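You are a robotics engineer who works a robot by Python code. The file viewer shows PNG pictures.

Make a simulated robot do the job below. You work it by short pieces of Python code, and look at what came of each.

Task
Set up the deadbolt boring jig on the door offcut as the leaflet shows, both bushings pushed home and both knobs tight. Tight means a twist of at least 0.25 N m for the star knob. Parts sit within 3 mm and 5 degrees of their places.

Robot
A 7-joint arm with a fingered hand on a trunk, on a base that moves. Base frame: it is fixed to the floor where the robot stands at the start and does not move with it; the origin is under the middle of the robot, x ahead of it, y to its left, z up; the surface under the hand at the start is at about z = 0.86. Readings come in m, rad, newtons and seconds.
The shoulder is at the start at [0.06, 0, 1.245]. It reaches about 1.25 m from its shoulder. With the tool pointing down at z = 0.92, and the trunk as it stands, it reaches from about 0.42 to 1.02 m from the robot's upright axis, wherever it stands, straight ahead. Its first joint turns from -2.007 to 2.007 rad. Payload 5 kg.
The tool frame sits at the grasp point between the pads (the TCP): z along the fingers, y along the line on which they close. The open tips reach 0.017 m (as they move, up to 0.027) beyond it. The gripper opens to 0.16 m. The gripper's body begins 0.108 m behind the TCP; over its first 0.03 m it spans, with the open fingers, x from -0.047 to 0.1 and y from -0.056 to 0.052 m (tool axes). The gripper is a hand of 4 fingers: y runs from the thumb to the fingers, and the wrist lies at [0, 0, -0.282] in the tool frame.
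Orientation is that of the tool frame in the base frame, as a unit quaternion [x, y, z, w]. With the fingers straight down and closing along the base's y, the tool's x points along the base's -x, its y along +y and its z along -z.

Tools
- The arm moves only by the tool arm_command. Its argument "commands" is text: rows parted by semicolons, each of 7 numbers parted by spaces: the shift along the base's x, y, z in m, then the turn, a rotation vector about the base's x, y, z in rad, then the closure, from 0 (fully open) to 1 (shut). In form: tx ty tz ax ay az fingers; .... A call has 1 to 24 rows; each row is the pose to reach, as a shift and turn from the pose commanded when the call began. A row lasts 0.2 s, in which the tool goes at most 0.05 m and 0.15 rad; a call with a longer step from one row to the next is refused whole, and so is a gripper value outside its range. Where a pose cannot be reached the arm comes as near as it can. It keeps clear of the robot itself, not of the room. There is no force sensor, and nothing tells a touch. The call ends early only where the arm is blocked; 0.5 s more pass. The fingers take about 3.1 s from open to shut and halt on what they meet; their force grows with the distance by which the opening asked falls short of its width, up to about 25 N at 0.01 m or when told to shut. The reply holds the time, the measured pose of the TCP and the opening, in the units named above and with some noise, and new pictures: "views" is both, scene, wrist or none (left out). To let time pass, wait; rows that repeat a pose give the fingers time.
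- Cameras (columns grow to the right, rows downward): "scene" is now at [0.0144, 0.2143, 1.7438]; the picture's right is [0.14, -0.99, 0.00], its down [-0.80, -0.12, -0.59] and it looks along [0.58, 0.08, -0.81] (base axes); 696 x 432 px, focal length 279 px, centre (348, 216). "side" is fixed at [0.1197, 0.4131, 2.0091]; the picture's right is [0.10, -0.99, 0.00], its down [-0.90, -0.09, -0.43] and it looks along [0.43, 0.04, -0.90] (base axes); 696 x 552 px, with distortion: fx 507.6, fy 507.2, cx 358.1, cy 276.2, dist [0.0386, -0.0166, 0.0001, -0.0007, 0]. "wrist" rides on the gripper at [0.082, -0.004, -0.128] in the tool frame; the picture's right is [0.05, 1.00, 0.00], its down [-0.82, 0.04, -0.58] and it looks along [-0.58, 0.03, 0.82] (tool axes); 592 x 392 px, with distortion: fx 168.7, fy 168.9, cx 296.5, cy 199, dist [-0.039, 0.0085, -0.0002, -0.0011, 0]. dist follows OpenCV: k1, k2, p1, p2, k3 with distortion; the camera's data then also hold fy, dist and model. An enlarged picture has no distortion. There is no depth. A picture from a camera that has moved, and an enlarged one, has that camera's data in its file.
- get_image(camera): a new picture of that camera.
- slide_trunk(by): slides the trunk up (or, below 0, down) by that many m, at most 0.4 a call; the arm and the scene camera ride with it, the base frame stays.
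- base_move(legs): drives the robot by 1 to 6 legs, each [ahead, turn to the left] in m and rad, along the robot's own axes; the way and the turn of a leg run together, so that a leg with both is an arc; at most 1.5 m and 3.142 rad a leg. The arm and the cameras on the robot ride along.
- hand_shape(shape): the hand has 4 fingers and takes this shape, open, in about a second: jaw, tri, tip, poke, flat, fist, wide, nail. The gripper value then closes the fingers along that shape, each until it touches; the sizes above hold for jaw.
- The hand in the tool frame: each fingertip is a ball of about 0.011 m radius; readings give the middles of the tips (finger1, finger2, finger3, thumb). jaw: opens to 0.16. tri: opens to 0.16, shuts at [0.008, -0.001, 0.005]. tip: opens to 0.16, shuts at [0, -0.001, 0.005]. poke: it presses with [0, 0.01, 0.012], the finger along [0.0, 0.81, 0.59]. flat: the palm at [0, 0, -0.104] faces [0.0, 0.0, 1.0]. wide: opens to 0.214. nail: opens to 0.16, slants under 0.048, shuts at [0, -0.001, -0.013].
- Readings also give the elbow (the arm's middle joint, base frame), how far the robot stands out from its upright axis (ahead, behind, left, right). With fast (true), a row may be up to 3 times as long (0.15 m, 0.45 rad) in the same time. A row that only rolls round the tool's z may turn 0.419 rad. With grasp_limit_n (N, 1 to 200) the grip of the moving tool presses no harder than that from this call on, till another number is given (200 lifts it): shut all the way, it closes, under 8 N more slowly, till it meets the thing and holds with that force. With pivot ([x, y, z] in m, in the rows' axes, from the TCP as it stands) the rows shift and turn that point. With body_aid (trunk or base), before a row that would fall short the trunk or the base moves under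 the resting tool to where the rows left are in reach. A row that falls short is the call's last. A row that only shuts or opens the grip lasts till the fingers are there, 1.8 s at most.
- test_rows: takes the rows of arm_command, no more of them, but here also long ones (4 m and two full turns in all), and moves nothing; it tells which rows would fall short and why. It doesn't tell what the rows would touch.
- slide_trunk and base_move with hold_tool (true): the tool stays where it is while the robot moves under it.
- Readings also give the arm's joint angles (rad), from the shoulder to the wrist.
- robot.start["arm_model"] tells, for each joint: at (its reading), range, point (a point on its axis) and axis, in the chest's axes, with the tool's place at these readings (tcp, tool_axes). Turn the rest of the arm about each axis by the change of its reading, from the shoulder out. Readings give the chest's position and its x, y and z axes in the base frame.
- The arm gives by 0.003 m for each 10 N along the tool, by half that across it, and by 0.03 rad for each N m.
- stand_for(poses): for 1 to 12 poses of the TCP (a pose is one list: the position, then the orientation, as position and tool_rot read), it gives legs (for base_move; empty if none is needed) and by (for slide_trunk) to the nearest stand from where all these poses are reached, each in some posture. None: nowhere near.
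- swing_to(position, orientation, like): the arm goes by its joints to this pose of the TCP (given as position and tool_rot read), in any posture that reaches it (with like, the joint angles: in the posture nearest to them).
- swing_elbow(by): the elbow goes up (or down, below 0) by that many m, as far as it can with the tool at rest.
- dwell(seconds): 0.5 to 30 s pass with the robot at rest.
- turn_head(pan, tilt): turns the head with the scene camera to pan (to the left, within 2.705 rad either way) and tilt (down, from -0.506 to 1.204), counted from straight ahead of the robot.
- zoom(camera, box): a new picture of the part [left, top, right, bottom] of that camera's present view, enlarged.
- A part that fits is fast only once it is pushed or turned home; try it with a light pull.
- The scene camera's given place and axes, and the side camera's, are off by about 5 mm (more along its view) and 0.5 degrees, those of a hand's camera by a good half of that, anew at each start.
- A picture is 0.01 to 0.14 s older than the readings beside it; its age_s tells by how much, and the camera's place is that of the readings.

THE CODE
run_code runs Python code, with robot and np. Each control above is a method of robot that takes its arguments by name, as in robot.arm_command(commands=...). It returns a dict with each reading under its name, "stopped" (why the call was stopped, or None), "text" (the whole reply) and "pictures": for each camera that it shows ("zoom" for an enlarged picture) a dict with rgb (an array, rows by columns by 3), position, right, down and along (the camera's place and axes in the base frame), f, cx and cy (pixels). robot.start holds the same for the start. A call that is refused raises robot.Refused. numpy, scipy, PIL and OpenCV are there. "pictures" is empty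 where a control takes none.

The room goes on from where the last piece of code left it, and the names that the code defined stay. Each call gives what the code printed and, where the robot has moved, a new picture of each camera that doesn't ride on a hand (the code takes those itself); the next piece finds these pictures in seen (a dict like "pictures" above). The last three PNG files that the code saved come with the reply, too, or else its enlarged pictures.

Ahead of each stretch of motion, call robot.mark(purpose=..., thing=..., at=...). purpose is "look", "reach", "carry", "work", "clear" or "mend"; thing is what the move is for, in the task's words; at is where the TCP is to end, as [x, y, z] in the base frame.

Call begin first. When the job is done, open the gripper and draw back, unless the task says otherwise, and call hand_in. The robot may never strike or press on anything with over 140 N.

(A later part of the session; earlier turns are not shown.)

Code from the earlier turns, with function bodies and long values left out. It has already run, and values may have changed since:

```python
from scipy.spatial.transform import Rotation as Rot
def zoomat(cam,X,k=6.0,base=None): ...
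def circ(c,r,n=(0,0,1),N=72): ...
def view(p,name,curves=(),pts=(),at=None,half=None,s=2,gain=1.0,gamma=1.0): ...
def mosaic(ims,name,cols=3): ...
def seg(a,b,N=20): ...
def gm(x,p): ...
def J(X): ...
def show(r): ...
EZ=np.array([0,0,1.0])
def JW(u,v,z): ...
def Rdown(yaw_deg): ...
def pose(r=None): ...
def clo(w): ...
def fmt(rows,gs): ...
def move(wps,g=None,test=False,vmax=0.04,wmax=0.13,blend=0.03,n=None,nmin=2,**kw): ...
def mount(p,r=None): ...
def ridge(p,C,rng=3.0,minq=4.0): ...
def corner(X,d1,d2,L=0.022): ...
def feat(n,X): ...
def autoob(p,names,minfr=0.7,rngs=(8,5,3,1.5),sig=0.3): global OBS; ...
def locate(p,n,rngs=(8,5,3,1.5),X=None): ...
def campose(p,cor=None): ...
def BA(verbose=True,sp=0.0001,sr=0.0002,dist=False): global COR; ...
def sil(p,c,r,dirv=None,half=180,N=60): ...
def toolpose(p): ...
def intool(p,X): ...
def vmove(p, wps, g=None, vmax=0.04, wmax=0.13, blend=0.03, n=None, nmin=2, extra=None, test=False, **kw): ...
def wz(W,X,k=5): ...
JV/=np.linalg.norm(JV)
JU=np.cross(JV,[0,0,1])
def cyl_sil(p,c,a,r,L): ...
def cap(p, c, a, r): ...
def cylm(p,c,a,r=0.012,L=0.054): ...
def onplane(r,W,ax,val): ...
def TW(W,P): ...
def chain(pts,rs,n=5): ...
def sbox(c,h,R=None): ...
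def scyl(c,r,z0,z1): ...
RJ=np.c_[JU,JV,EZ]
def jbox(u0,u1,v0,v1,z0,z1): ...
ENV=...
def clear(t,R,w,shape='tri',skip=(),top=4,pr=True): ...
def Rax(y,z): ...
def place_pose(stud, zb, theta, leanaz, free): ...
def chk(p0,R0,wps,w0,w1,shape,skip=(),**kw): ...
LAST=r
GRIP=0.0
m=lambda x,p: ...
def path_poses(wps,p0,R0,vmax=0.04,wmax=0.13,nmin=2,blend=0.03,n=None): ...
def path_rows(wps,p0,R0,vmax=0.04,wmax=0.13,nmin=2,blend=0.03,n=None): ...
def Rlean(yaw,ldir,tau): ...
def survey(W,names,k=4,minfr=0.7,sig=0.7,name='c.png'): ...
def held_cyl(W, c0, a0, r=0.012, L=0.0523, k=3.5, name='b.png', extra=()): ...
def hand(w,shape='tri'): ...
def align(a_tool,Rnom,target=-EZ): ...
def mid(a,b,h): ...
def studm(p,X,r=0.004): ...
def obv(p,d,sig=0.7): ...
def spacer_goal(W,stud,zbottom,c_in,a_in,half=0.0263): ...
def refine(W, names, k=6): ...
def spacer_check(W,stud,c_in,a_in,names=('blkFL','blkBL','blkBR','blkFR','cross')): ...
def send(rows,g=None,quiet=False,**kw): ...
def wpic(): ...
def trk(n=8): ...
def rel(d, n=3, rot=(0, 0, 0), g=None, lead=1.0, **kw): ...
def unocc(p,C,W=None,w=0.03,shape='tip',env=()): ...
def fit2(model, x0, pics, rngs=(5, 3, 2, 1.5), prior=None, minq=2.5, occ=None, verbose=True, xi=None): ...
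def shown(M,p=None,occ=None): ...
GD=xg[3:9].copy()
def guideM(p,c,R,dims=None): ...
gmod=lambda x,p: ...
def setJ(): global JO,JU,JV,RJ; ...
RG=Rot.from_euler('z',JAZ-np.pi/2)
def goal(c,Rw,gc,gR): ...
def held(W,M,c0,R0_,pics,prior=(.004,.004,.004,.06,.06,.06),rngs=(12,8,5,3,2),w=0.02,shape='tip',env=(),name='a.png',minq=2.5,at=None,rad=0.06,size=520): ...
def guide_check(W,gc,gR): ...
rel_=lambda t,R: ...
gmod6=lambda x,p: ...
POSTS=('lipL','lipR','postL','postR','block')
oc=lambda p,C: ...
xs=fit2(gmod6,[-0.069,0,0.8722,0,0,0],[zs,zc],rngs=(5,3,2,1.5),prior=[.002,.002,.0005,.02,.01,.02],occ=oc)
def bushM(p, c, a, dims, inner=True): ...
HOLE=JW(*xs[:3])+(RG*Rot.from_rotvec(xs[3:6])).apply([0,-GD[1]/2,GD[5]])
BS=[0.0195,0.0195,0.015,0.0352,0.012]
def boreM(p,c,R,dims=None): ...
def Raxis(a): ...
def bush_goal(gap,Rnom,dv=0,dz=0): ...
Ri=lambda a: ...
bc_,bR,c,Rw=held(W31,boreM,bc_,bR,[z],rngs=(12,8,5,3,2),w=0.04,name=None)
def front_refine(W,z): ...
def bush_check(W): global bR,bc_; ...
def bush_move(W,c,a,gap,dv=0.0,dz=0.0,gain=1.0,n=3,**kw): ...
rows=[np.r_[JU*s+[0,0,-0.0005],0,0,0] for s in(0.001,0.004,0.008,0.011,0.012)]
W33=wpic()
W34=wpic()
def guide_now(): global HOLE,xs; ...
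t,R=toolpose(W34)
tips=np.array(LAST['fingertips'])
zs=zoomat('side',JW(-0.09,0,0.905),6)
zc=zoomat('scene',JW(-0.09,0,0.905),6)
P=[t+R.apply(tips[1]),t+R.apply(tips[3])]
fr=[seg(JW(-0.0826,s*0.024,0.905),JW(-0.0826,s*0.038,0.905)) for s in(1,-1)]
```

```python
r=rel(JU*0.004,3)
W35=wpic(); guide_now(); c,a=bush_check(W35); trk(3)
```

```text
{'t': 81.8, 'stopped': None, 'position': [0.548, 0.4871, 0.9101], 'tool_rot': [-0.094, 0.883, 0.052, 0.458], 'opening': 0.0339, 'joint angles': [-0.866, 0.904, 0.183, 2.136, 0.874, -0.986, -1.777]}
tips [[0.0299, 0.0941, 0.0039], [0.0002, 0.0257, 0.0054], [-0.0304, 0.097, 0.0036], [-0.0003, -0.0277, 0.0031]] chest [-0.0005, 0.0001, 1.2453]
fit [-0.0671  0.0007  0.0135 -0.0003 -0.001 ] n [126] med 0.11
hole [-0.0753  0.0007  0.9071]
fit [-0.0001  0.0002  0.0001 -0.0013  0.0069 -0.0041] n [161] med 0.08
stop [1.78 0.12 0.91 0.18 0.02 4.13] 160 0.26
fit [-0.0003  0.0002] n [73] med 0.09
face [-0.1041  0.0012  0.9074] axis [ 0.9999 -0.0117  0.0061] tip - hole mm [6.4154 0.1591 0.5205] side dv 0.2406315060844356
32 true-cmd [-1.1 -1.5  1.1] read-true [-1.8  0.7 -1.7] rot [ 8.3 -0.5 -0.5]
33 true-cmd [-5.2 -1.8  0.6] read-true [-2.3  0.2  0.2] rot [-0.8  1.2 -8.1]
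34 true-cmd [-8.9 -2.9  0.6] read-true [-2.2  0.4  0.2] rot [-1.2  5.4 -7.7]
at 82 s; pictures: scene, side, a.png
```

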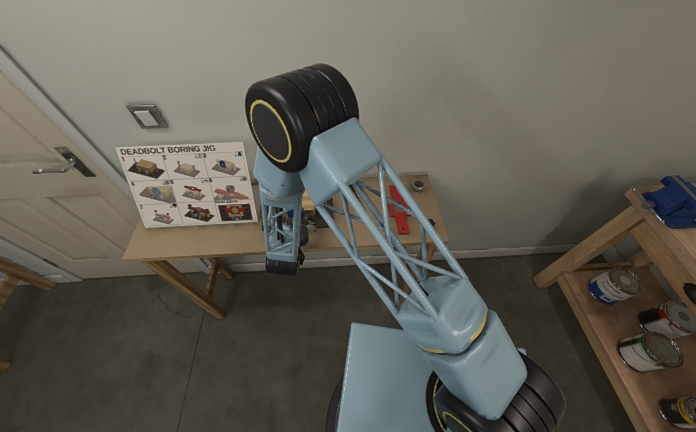

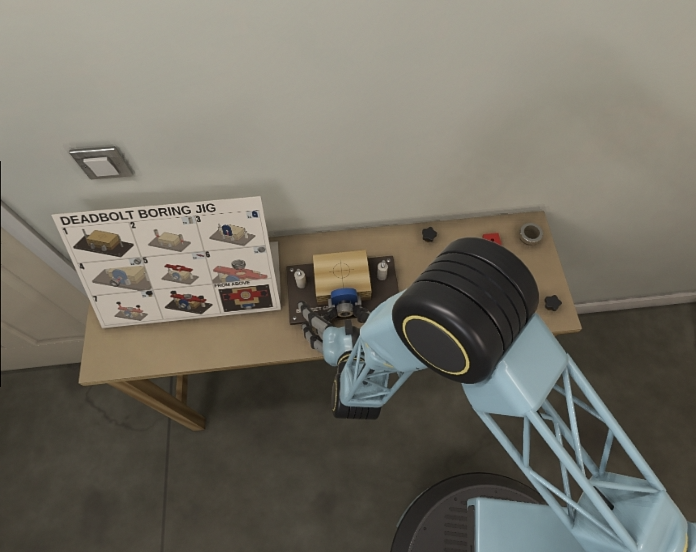

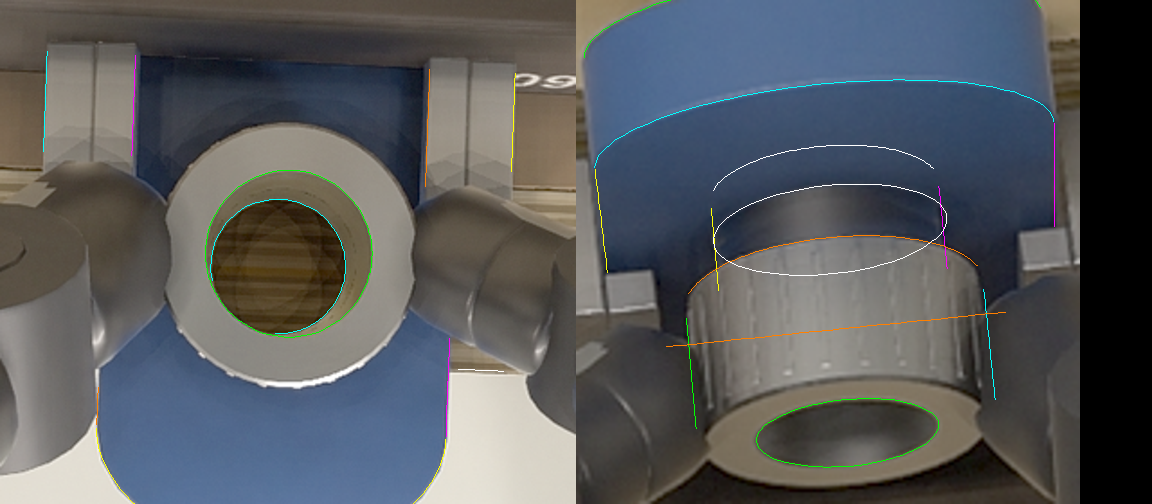

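```python
rows=[np.r_[JU*u+[0,0,z_],0,0,0] for u,z_ in((-0.004,0),(-0.0085,0.0005),(-0.009,0.004),(-0.009,0.008),(-0.0085,0.0115),(-0.008,0.012))]
r=send(rows)
W36=wpic(); trk(2)
t,R=toolpose(W36); z=wz(W36,t+R.apply(bc_),3.5)
bc_,bR,c,Rw=held(W36,boreM,bc_,bR,[z],rngs=(20,12,8,5,3,2),w=0.04,name=None); print(bc_,J(c),Rw.apply([0,0,1])@RJ)
zs=zoomat('side',JW(-0.085,0,0.92),6)
mosaic([view(z,None,shown(boreM(z,c,Rw)),at=c,half=(190,190),s=1.5,gamma=0.6),view(zs,None,shown(bushM(zs,c,Rw.apply([0,0,1]),BS)),at=JW(-0.085,0,0.92),half=115,s=2.5,gamma=0.6)],'a.png',2)
```

```text
{'t': 83.3, 'stopped': None, 'position': [0.5471, 0.4876, 0.9209], 'tool_rot': [-0.099, 0.881, 0.054, 0.46], 'opening': 0.0338, 'joint angles': [-0.853, 0.881, 0.192, 2.152, 0.869, -0.988, -1.791]}
tips [[0.0299, 0.0941, 0.0039], [-0.0005, 0.0263, 0.0051], [-0.0304, 0.097, 0.0036], [-0.0001, -0.0281, 0.0042]] chest [0.0023, 0.0012, 1.2456]
34 true-cmd [-8.9 -2.9  0.6] read-true [-2.2  0.4  0.2] rot [-1.2  5.4 -7.7]
35 true-cmd [-2.  -2.5 -0.9] read-true [-2.2  2.1  0.5] rot [-0.5 -2.5  0.1]
fit [-0.0001 -0.0002  0.0006 -0.0016  0.1884 -0.0021] n [145] med 0.07
[ 0.004  -0.0012 -0.0024] [-0.1051  0.      0.9185] [ 0.9855 -0.003  -0.1698]
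at 83 s; pictures: scene, side, a.png
```

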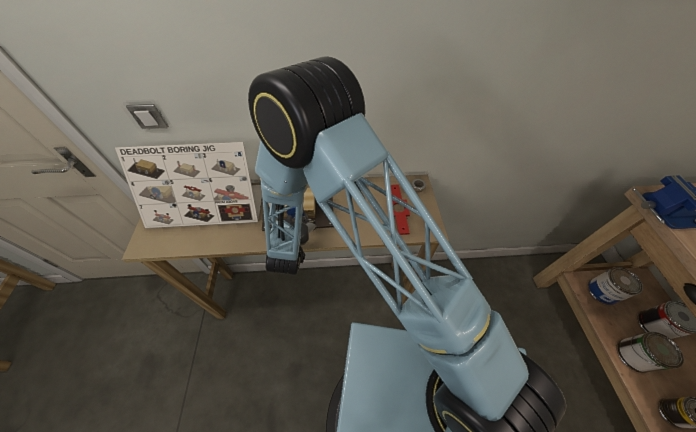

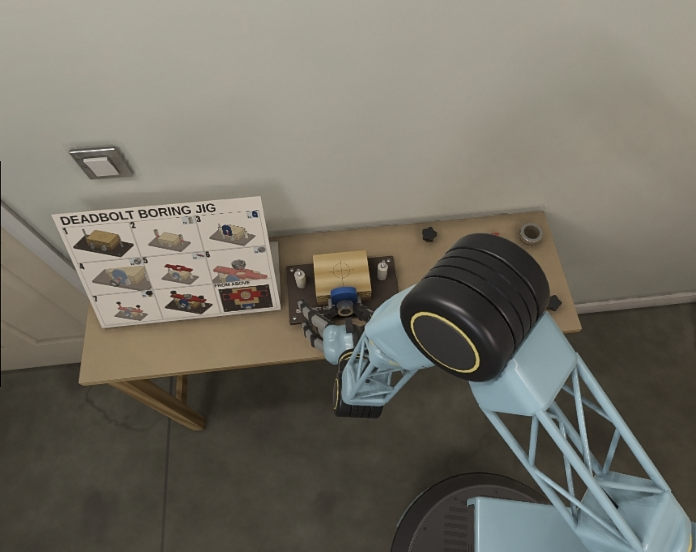

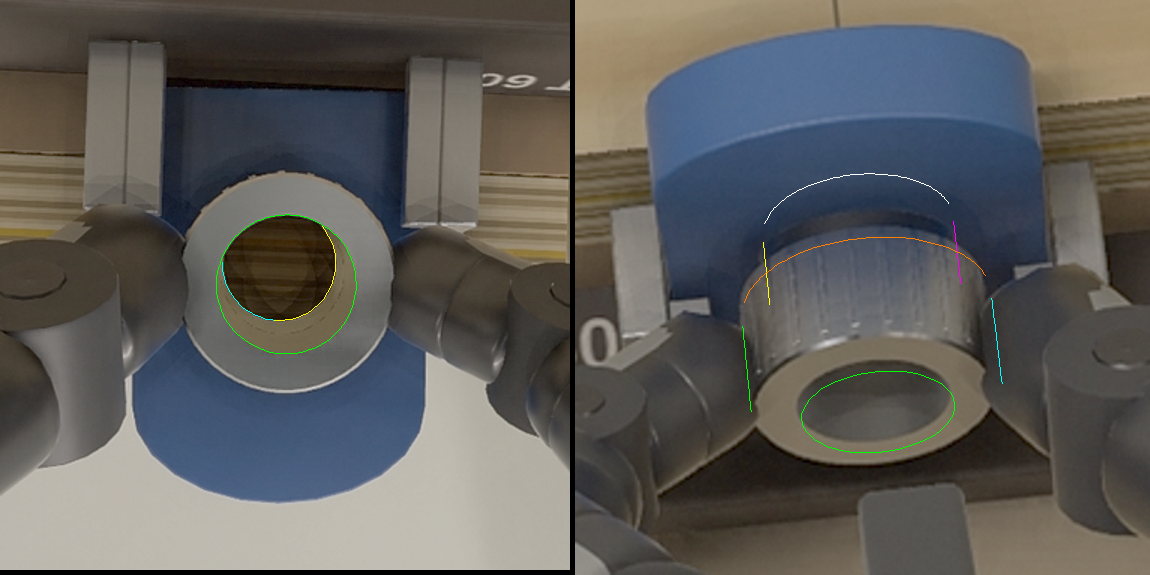

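```python
def about(W,Ptool,rotvec,d,n=3):
    t,R=toolpose(W); P=t+R.apply(Ptool); Rq=Rot.from_rotvec(rotvec)*R; tq=P+d-Rq.apply(Ptool); return [(tq,Rq)]
wps=about(W36,[0,-0.001,0.0047],-JV*np.radians(9.5),np.array([0,0,0.0012])+0.0003*JV); clear(*wps[0],0.034,'tip')
r=vmove(W36,wps,n=4)
def bush_look(W):
    global bc_,bR
    t,R=toolpose(W); z=wz(W,t+R.apply(bc_),3.5)
    bc_,bR,c,Rw=held(W,boreM,bc_,bR,[z],rngs=(24,16,8,5,3,2),w=0.04,name=None,prior=(.003,.003,.003,.1,.1,.1)); a=Rw.apply([0,0,1])
    zs=zoomat('side',JW(-0.085,0,0.92),6)
    y=fit2(lambda x,p:[(circ(c+x[0]*JU+x[1]*JV,0.0119,a),np.ones(73,bool))],[0,0],[zs],rngs=(8,5,3,2),prior=[.004,.002]); c=c+y[0]*JU+y[1]*JV
    print(bc_,'face',J(c),'axis',a@RJ,'depth',(J(c+a*BS[3])[0]+0.0754)*1000)
    mosaic([view(z,None,shown(boreM(z,t+R.apply(bc_),Rw)),at=c,half=(190,190),s=1.5,gamma=0.6),view(zs,None,shown(bushM(zs,c,a,BS)),at=JW(-0.085,0,0.92),half=115,s=2.5,gamma=0.6)],'a.png',2); return c,a
W37=wpic(); c,a=bush_look(W37); trk(2)
```

```text
[(7.5, 'lipR', 'th'), (7.6, 'lipL', 'f2'), (7.7, 'postL', 'f2'), (7.7, 'postR', 'th')]
{'t': 84.4, 'stopped': None, 'position': [0.5492, 0.4888, 0.9224], 'tool_rot': [-0.094, 0.84, 0.062, 0.531], 'opening': 0.0338, 'joint angles': [-0.913, 0.958, 0.161, 2.152, 0.829, -1.197, -1.695]}
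tips [[0.0299, 0.0941, 0.0039], [-0.0005, 0.0263, 0.0051], [-0.0304, 0.097, 0.0036], [-0.0001, -0.0281, 0.0042]] chest [0.0023, 0.0012, 1.2456]
fit [-0.0002 -0.      0.0004 -0.0063  0.0779 -0.0034] n [136] med 0.08
fit [0.0015 0.0002] n [73] med 0.07
[ 0.0037 -0.0011 -0.0027] face [-0.1021  0.0015  0.9199] axis [ 0.9965 -0.0074 -0.0829] depth 8.399464595777118
35 true-cmd [-2.  -2.5 -0.9] read-true [-2.2  2.1  0.5] rot [-0.5 -2.5  0.1]
36 true-cmd [-0.5 -1.2  0.3] read-true [-1.1  1.8  0.3] rot [-0.1 -1.7 -1.6]
at 85 s; pictures: scene, side, a.png
```

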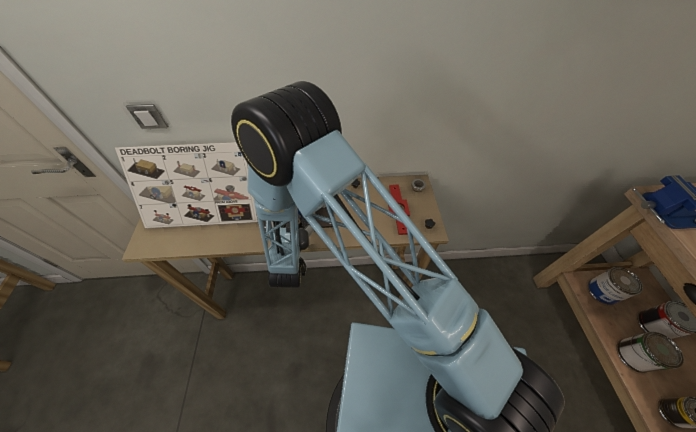

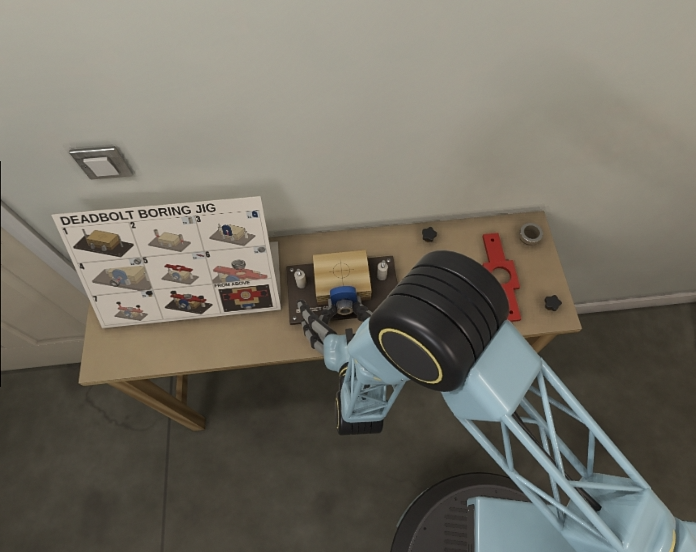

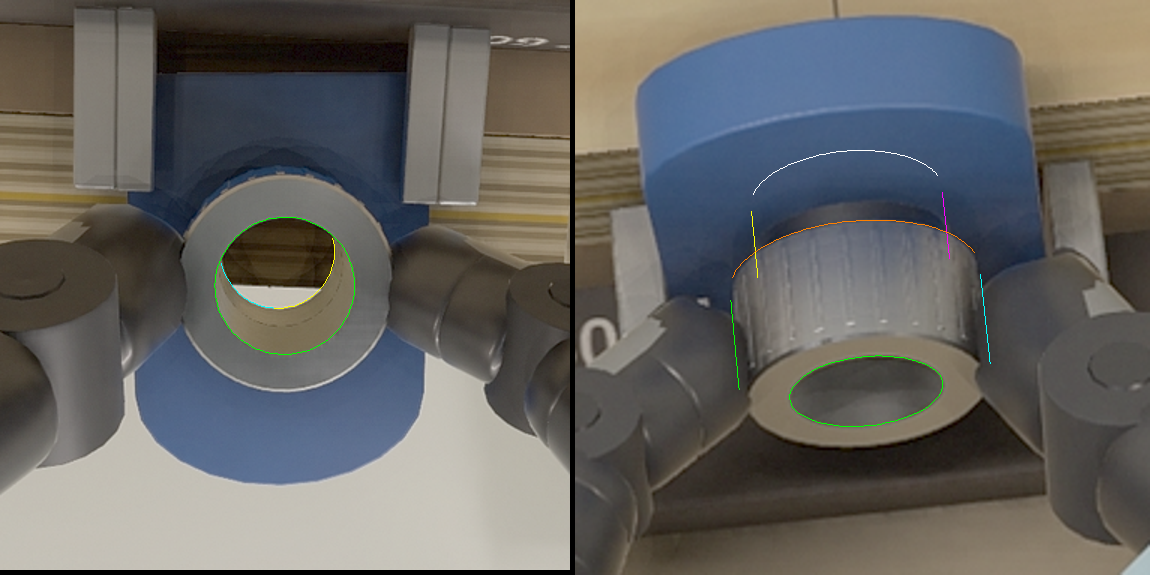

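```python
wps=about(W37,[0,-0.001,0.0047],-JV*np.radians(3),0.006*JU-0.0008*JV-0.001*EZ); clear(*wps[0],0.034,'tip')
r=vmove(W37,wps,n=4)
W38=wpic(); c,a=bush_look(W38); trk(2)
```

```text
[(0.4, 'guide', 'th'), (0.7, 'guide', 'f2'), (3.3, 'lipR', 'th'), (3.5, 'lipL', 'f2')]
{'t': 85.8, 'stopped': None, 'position': [0.5557, 0.4884, 0.9197], 'tool_rot': [-0.091, 0.824, 0.065, 0.555], 'opening': 0.0338, 'joint angles': [-0.927, 0.991, 0.143, 2.14, 0.81, -1.262, -1.663]}
tips [[0.0299, 0.0941, 0.0039], [-0.0005, 0.0263, 0.0051], [-0.0304, 0.097, 0.0036], [-0.0001, -0.0281, 0.0042]] chest [0.0022, 0.0012, 1.2456]
fit [ 0.0002  0.0001 -0.0001  0.0001 -0.0001  0.0027] n [133] med 0.08
fit [0.0016 0.001 ] n [73] med 0.08
[ 0.0037 -0.0011 -0.0025] face [-0.0961 -0.      0.9169] axis [ 0.9996 -0.0046 -0.0262] depth 14.498708065041042
36 true-cmd [-0.5 -1.2  0.3] read-true [-1.1  1.8  0.3] rot [-0.1 -1.7 -1.6]
37 true-cmd [-0.5 -2.8 -1.2] read-true [-0.5  2.5  0.3] rot [ 5.4 -5.1 -1.7]
at 86 s; pictures: scene, side, a.png
```

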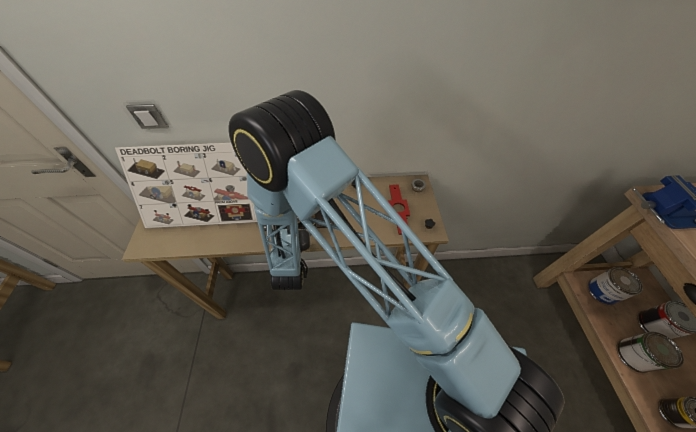

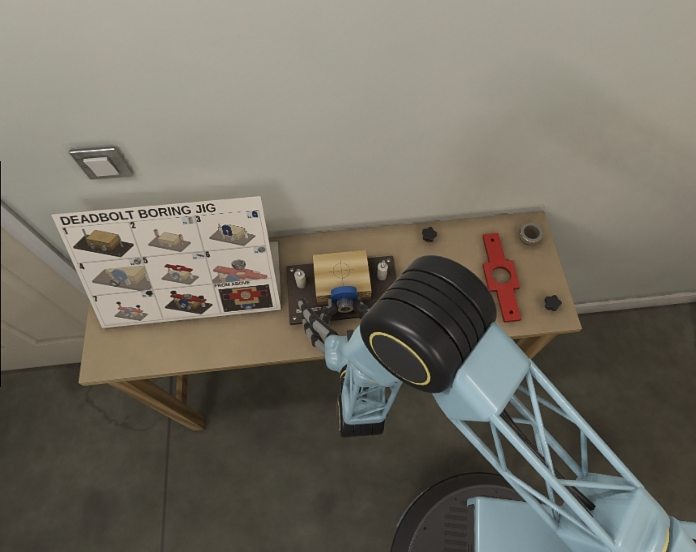

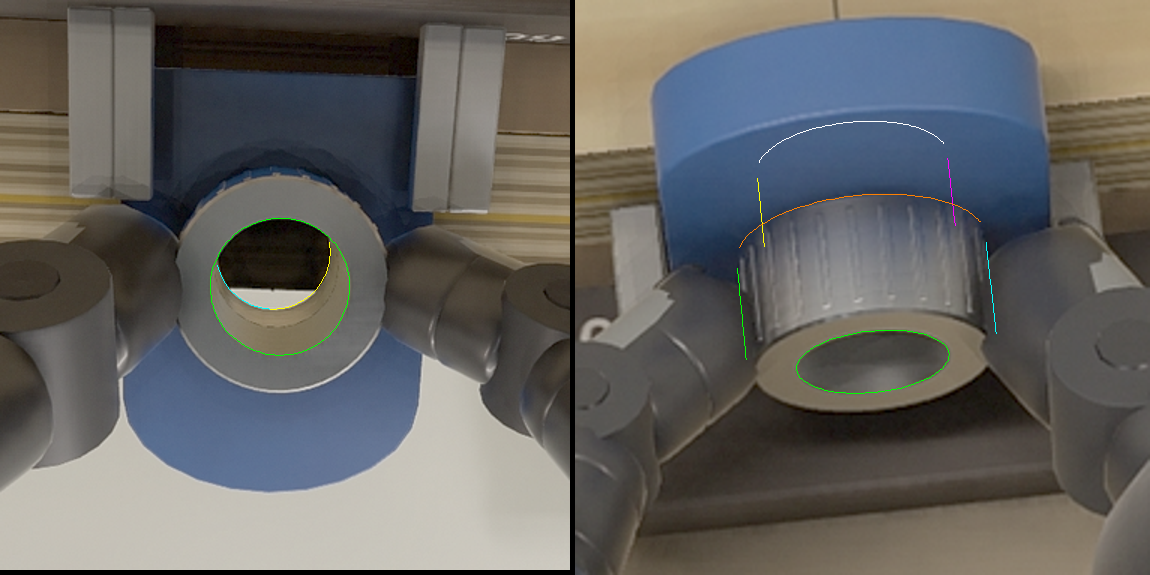

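```python
robot.mark(purpose='work',thing='small bushing',at=JW(-0.111,0,0.909).tolist())
row=np.r_[0,0,-0.003,0,0,0]
r=send([row*0.6,row,row],[GRIP,GRIP,clo(0.052)],quiet=True)
rows=[np.r_[JU*u+[0,0,z_],0,0,0] for u,z_ in((-0.004,0.0005),(-0.014,0),(-0.023,-0.003),(-0.027,-0.006))]
r=send(rows)
W39=wpic(); trk(2)
def seatS(name='a.png',W=None):
    global xs,HOLE
    zs=zoomat('side',JW(-0.085,0,0.92),6); pics=[zs]
    if W is not None: pics.append(wz(W,JW(-0.09,0,0.91),3.5))
    def mod(x,p):
        Rg=RG*Rot.from_rotvec([x[3],x[4],0]); G=[(C,mk&(C[:,2]>0.925)) for C,mk in guideM(p,JW(*x[:3]),Rg)]
        a=Rg.apply([0,1,0]); c=JW(*x[:3])+Rg.apply([0,-GD[1]/2,GD[5]])-a*(BS[1]+x[5])+x[6]*EZ
        return G+[(circ(c,0.0119,a),np.ones(73,bool))]
    x=fit2(mod,[-0.0675,0,0.8716,0,0,0.001,0],pics,rngs=(12,8,5,3,2),prior=[.001,.001,.004,.01,.01,.005,.0004],occ=(lambda p,C:unocc(p,C,W,LAST['opening'])) if W is not None else None)
    print('guide u,v,z',x[:3],'tilt deg',np.degrees(x[3:5]),'head gap mm',x[5]*1000,'face u',x[0]-GD[1]/2-BS[1]-x[5])
    mosaic([view(p,None,shown(mod(x,p)),at=JW(-0.085,0,0.915),half=h,s=280/h,gamma=0.6) for p,h in zip(pics,(110,190))],name,2); return x
x=seatS(W=W39)
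```

```text
{'t': 89.3, 'stopped': None, 'position': [0.5261, 0.4825, 0.9118], 'tool_rot': [-0.092, 0.826, 0.064, 0.553], 'opening': 0.0516, 'joint angles': [-0.955, 1.004, 0.157, 2.173, 0.836, -1.297, -1.637]}
tips [[0.0299, 0.1257, -0.0158], [0.0001, 0.0374, 0.0075], [-0.0302, 0.1237, -0.0127], [0.0003, -0.0392, 0.0044]] chest [0.0022, 0.0011, 1.2456]
37 true-cmd [-0.5 -2.8 -1.2] read-true [-0.5  2.5  0.3] rot [ 5.4 -5.1 -1.7]
38 true-cmd [-3.  -1.2 -0. ] read-true [-1.3  0.8  0.2] rot [ 2.  -1.7  0.5]
fit [-0.067   0.0017  0.8714  0.0446  0.0163 -0.0013  0.0007] n [157, 87] med 0.17
guide u,v,z [-0.067   0.0017  0.8714] tilt deg [2.5539 0.9346] head gap mm -1.3481228690089437 face u -0.0929308875450353
at 89 s; pictures: scene, side, a.png
```

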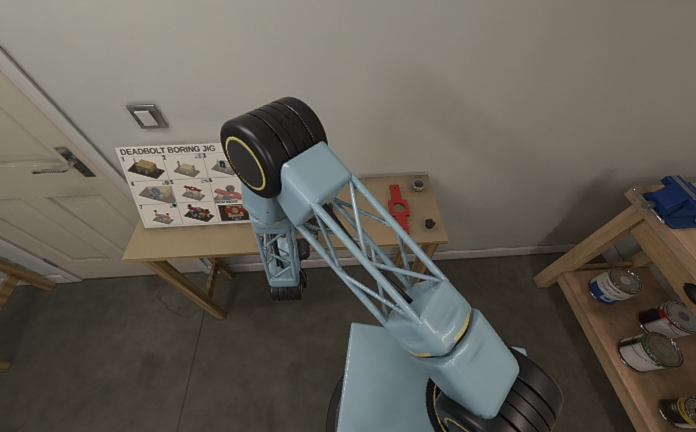

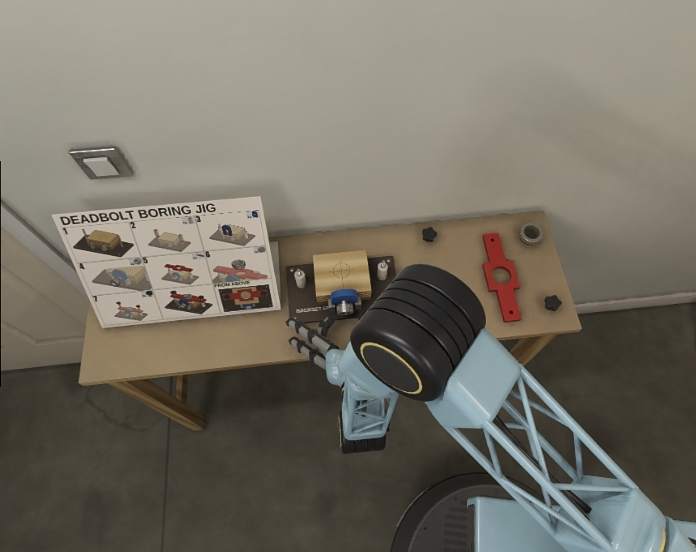

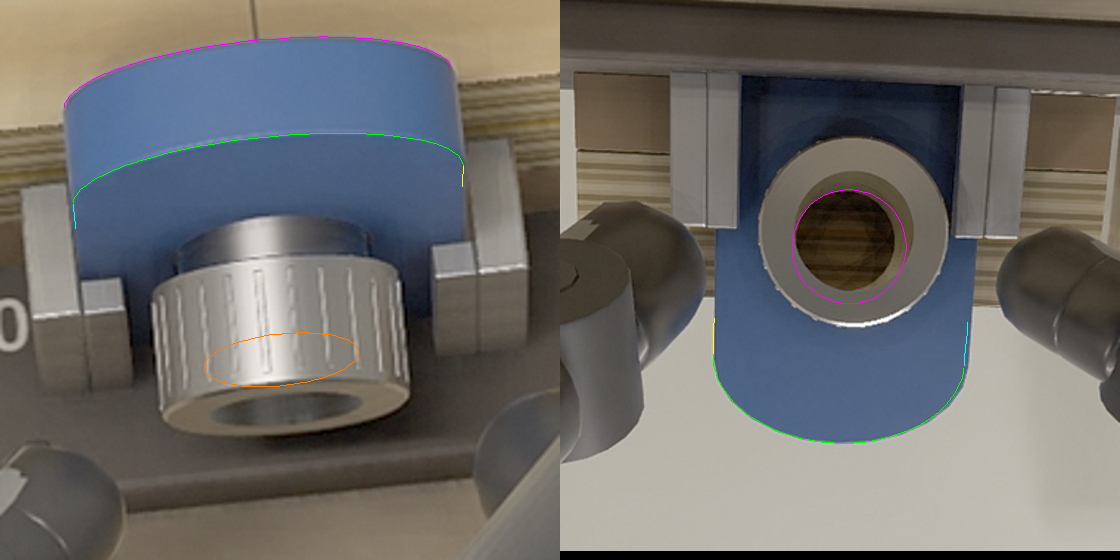

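```python
def bush_free(W,c0,a0,name='a.png'):
    zs=zoomat('side',JW(-0.085,0,0.92),6); z=wz(W,c0,3.5); z['rs']=1.5; R0_=Raxis(a0)
    mod=lambda x,p:boreM(p,c0+x[:3],Rot.from_rotvec(x[3:])*R0_)
    x=fit2(mod,np.zeros(6),[z,zs],rngs=(10,7,5,3,2),prior=[.004]*3+[.1]*3,occ=lambda p,C:unocc(p,C,W,LAST['opening']))
    c=c0+x[:3]; a=(Rot.from_rotvec(x[3:])*R0_).apply([0,0,1]); print('face',J(c),'axis',a@RJ)
    mosaic([view(p,None,shown(mod(x,p)),at=JW(-0.085,0,0.915),half=h,s=280/h,gamma=0.6) for p,h in zip((zs,z),(110,190))],name,2); return c,a
c,a=bush_free(W39,JW(-0.1035,0.0005,0.9045),RJ@np.array([0.99,0,0.12]))
t,R=toolpose(W39); print(J(t+R.apply([0,-0.001,0.005])))
```

```text
fit [ 0.0024  0.0014 -0.0023  0.0078 -0.0528 -0.0087] n [151, 216] med 0.22
face [-0.1009  0.0013  0.9022] axis [ 0.9849 -0.008   0.173 ]
[-0.1185  0.0012  0.9097]
at 89 s; pictures: a.png
```

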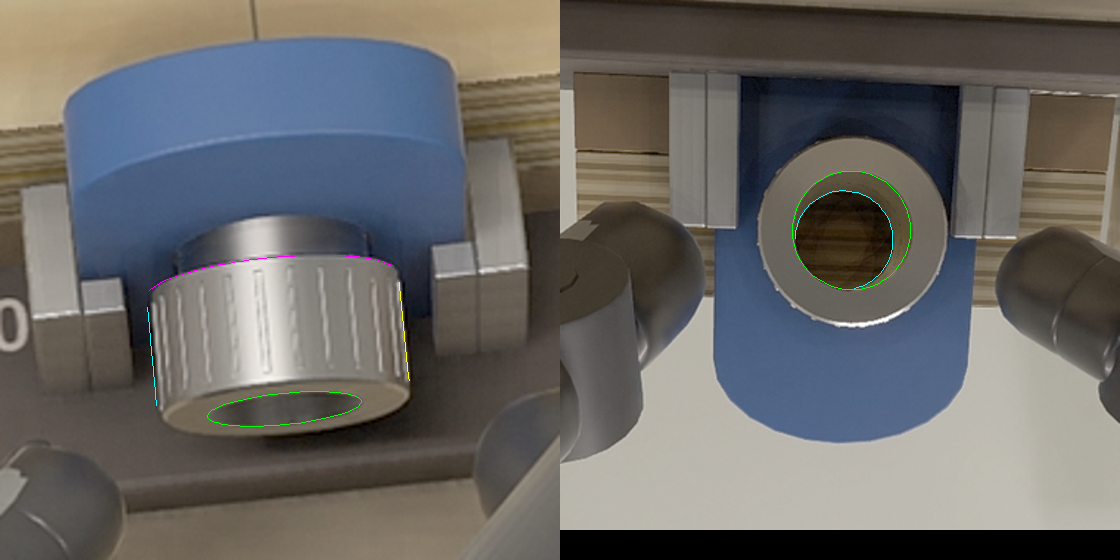

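```python
P=lambda u,z_:np.r_[JU*u+[0,0,z_],0,0,0]
rows=[P(-0.001,-0.003),P(-0.002,-0.006),P(-0.002,-0.007),P(-0.002,-0.007),P(0.003,-0.007),P(0.007,-0.006),P(0.0095,-0.004),P(0.012,-0.0025),P(0.015,-0.002)]
r=send(rows,clo(0.007))
W40=wpic(); trk(2); t,R=toolpose(W40); print(J(t+R.apply([0,-0.001,0.005])))
zs=zoomat('side',JW(-0.085,0,0.92),6); z=wz(W40,JW(-0.095,0,0.907),3.5)
home=bushM(zs,JW(-0.0947,0.0005,0.9071),JU,BS)
mosaic([view(zs,None,shown(home),at=JW(-0.085,0,0.915),half=110,s=280/110,gamma=0.6),view(z,None,at=JW(-0.085,0,0.915),half=190,s=280/190,gamma=0.6)],'a.png',2)
```

```text
{'t': 91.5, 'stopped': None, 'position': [0.5392, 0.4838, 0.9095], 'tool_rot': [-0.09, 0.827, 0.062, 0.552], 'opening': 0.007, 'joint angles': [-0.937, 1.012, 0.157, 2.15, 0.827, -1.285, -1.653]}
tips [[0.0299, 0.1257, -0.0158], [-0.0001, 0.0117, 0.0045], [-0.0303, 0.1144, -0.0071], [0.0003, -0.0163, 0.004]] chest [-0.0009, 0.0006, 1.2464]
38 true-cmd [-3.  -1.2 -0. ] read-true [-1.3  0.8  0.2] rot [ 2.  -1.7  0.5]
39 true-cmd [-6.2 -2.5 -0.1] read-true [ 0.4  0.2 -0. ] rot [ 0.7 -0.4 -5.4]
[-0.1069  0.0006  0.9076]
at 92 s; pictures: scene, side, a.png
```

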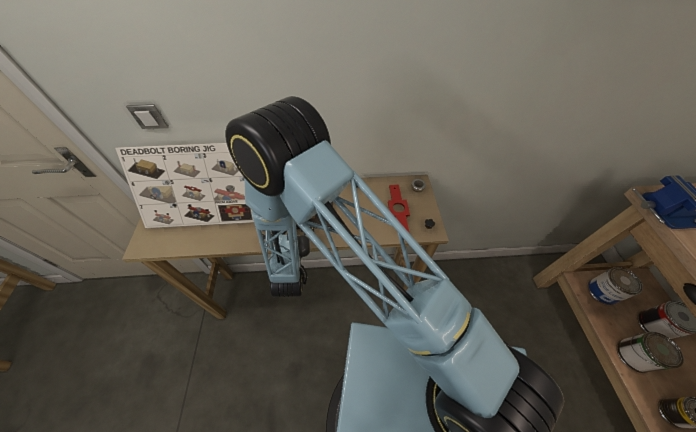

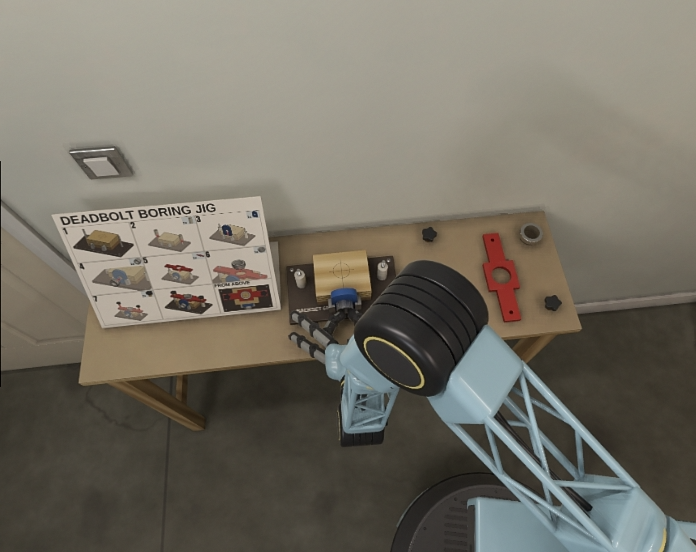

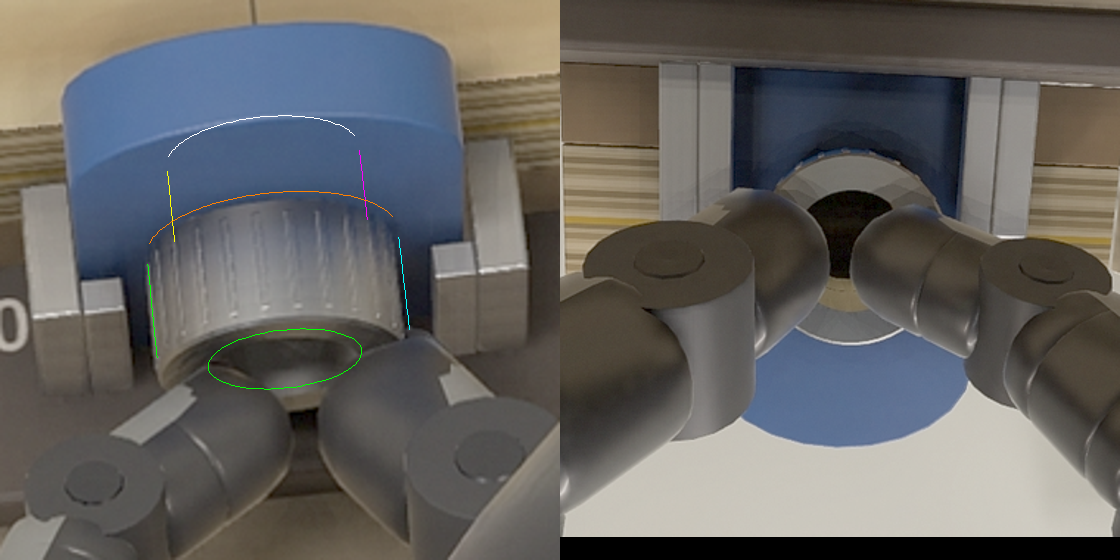

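```python
def gapS(W=None,name='a.png'):
    zs=zoomat('side',JW(-0.085,0,0.92),6)
    def mod(x,p):
        Rg=RG*Rot.from_rotvec([x[2],x[3],0]); g0=JW(x[0],x[1],0.8716); G=[(C,mk&(C[:,2]>0.91)&(np.ptp(C[:,2])>0.012)&(len(C)!=73)) for C,mk in guideM(p,g0,Rg)]
        c=JW(x[4],x[5],0.9071); C1=circ(c,0.0119,JU); C2=cap(p,c+JU*BS[1],JU,BS[0])
        return G+[(C1,(C1[:,2]>0.911)|(W is None)),(C2,C2[:,2]>0.915)]
    x=fit2(mod,[-0.0675,0.0005,0,0,-0.0955,0.0005],[zs],rngs=(6,4,3,2),prior=[.001,.001,.01,.01,.003,.001],verbose=False)
    uf=x[0]-GD[1]/2-x[2]*GD[5]; print('guide face u %.4f tilt %.1f; bushing face u %.4f; gap mm %.2f'%(uf,np.degrees(x[2]),x[4],(uf-x[4]-BS[1])*1000))
    return view(zs,name,shown(mod(x,zs)),at=JW(-0.085,0,0.915),half=100,s=3,gamma=0.6)
i1=gapS(W40,None)
r=rel(JU*0.006,3)
W41=wpic(); trk(2); i2=gapS(W41,None); mosaic([i1,i2],'a.png')
```

```text
guide face u -0.0755 tilt 0.6; bushing face u -0.0958; gap mm 0.79
{'t': 92.7, 'stopped': None, 'position': [0.5392, 0.4835, 0.9096], 'tool_rot': [-0.092, 0.827, 0.062, 0.551], 'opening': 0.0074, 'joint angles': [-0.935, 1.011, 0.155, 2.15, 0.824, -1.278, -1.655]}
tips [[0.0299, 0.1257, -0.0158], [-0.0001, 0.0117, 0.0045], [-0.0303, 0.1144, -0.0071], [0.0003, -0.0163, 0.004]] chest [-0.0012, -0.0003, 1.2464]
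39 true-cmd [-6.2 -2.5 -0.1] read-true [ 0.4  0.2 -0. ] rot [ 0.7 -0.4 -5.4]
40 true-cmd [-10.7  -4.4  -0.1] read-true [-1.   0.6  0. ] rot [-0.9  4.6 -3.7]
guide face u -0.0755 tilt 0.6; bushing face u -0.0958; gap mm 0.77
at 93 s; pictures: scene, side, a.png
```

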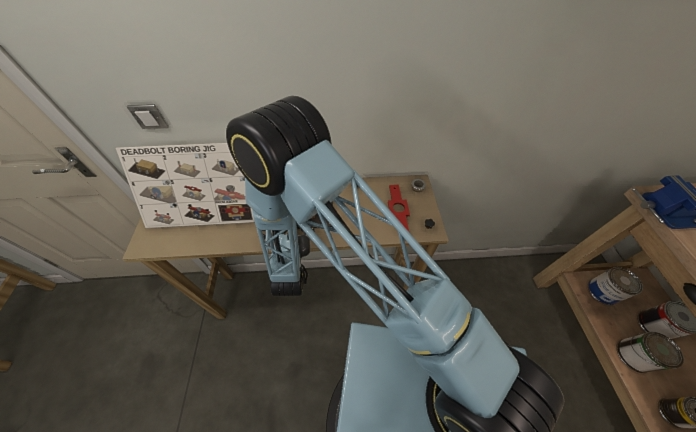

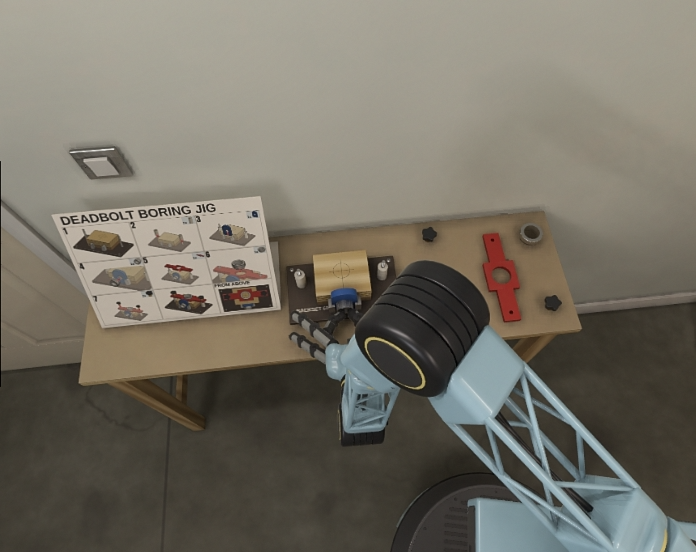

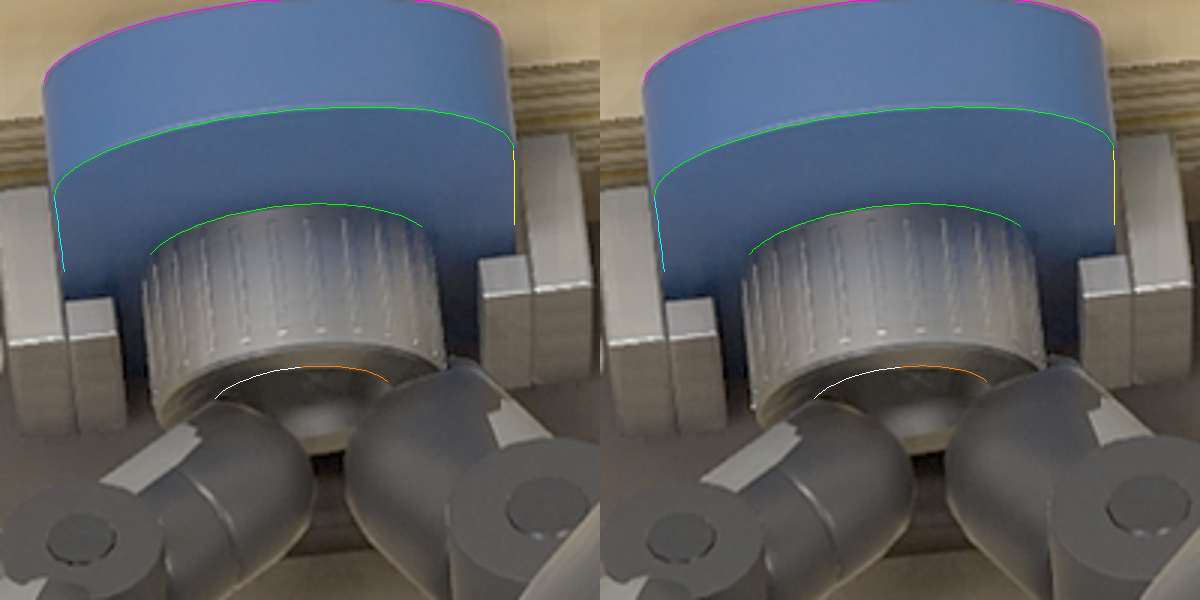

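```python
rows=[P(-0.008,0),P(-0.015,0.002),P(-0.016,0.006),P(-0.015,0.010),P(-0.012,0.011),P(-0.006,0.011),P(0.002,0.011),P(0.0055,0.011)]
r=send(rows,[GRIP]+[clo(0.048)]*7)
W42=wpic(); trk(1); t,R=toolpose(W42); print(J(t+R.apply([0,-0.001,0.005]))); i1=gapS(None,None)
z=wz(W42,JW(-0.095,0,0.912),3.5); mosaic([i1,view(z,None,at=JW(-0.095,0,0.912),half=190,s=300/190,gamma=0.6)],'a.png')
```

```text
{'t': 94.8, 'stopped': None, 'position': [0.5542, 0.4882, 0.921], 'tool_rot': [-0.092, 0.825, 0.064, 0.553], 'opening': 0.0475, 'joint angles': [-0.927, 0.988, 0.143, 2.142, 0.813, -1.253, -1.669]}
tips [[0.0299, 0.1257, -0.0158], [0.0, 0.035, 0.0067], [-0.0303, 0.1144, -0.0071], [-0.0004, -0.0369, 0.0039]] chest [0.0003, 0.0011, 1.2466]
41 true-cmd [-1.5 -0.7  1.3] read-true [-0.6  0.4 -0.9] rot [ 2.  -0.2  1.1]
[-0.0904  0.0014  0.9199]
guide face u -0.0760 tilt 1.1; bushing face u -0.0977; gap mm 2.25
at 95 s; pictures: scene, side, a.png
```

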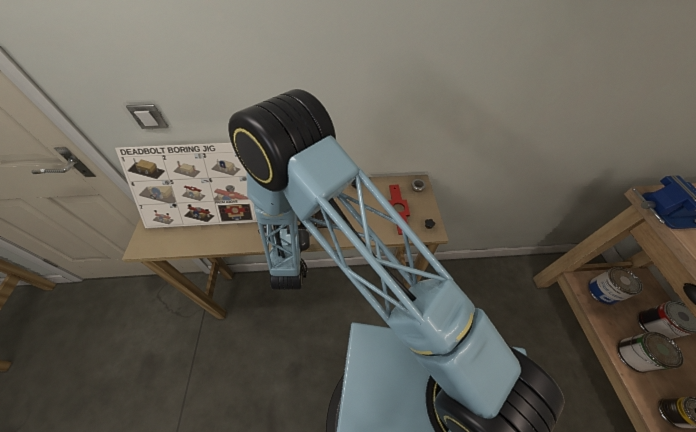

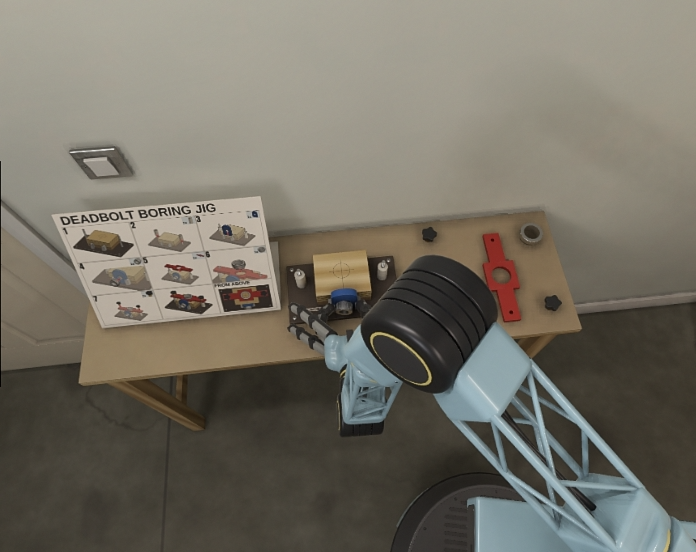

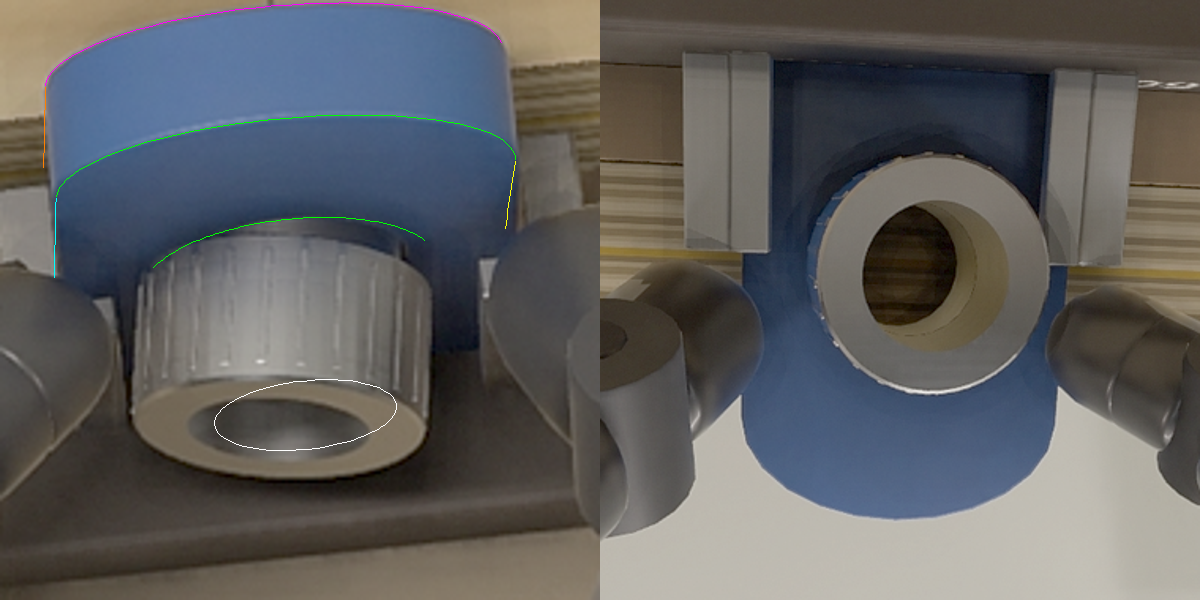

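```python
c,a=bush_free(W42,JW(-0.1005,0.004,0.9055),RJ@np.array([0.99,-0.13,0.04]))
t,R=toolpose(W42); print(J(t+R.apply([0,-0.001,0.005])))
```

```text
fit [ 0.0009  0.0012  0.0019 -0.0005  0.0102 -0.0085] n [137, 202] med 0.38
face [-0.0994  0.005   0.9074] axis [ 0.9899 -0.1386  0.0298]
[-0.0904  0.0014  0.9199]
at 95 s; pictures: a.png
```

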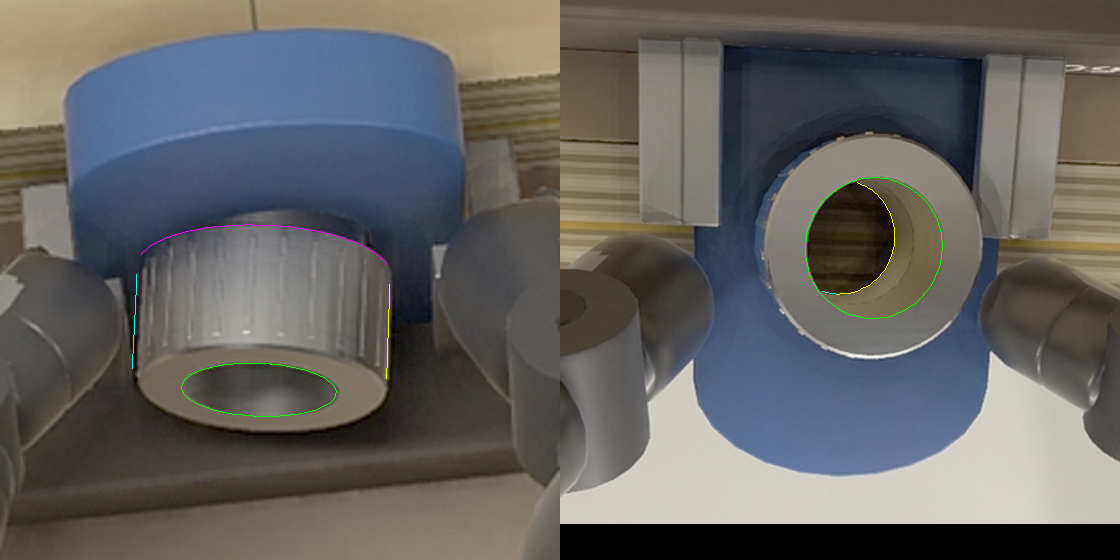

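```python
robot.mark(purpose='mend',thing='small bushing',at=JW(-0.099,0,0.918).tolist())
row=np.r_[-0.0037*JU-0.0003*JV-0.0028*EZ,0,0,0]
r=send([row*0.7,row,row],[GRIP,clo(0.040),clo(0.024)],grasp_limit_n=20)
W43=wpic(); trk(1); t,R=toolpose(W43); print(J(t+R.apply([0,-0.001,0.005])))
c,a=bush_free(W43,JW(-0.0994,0.0015,0.9065),RJ@np.array([1,-0.03,0.03]))
```

```text
{'t': 96.6, 'stopped': None, 'position': [0.5505, 0.487, 0.9183], 'tool_rot': [-0.093, 0.825, 0.064, 0.553], 'opening': 0.0284, 'joint angles': [-0.93, 0.993, 0.145, 2.145, 0.813, -1.26, -1.662]}
tips [[0.0301, 0.1129, -0.0051], [-0.0006, 0.0234, 0.0063], [-0.03, 0.1122, -0.0038], [0.0001, -0.0259, 0.0035]] chest [0.0003, 0.001, 1.2466]
42 true-cmd [ 0.2 -1.4  0.6] read-true [-2.4  0.9 -0.1] rot [ 2.2 -1.5 -1. ]
[-0.0926  0.0001  0.9165]
fit [ 0.0004 -0.0029  0.0021 -0.0067  0.0654  0.0699] n [92, 70] med 0.72
face [-0.0996 -0.0014  0.9086] axis [ 0.9986  0.04   -0.0353]
at 97 s; pictures: scene, side, a.png
```

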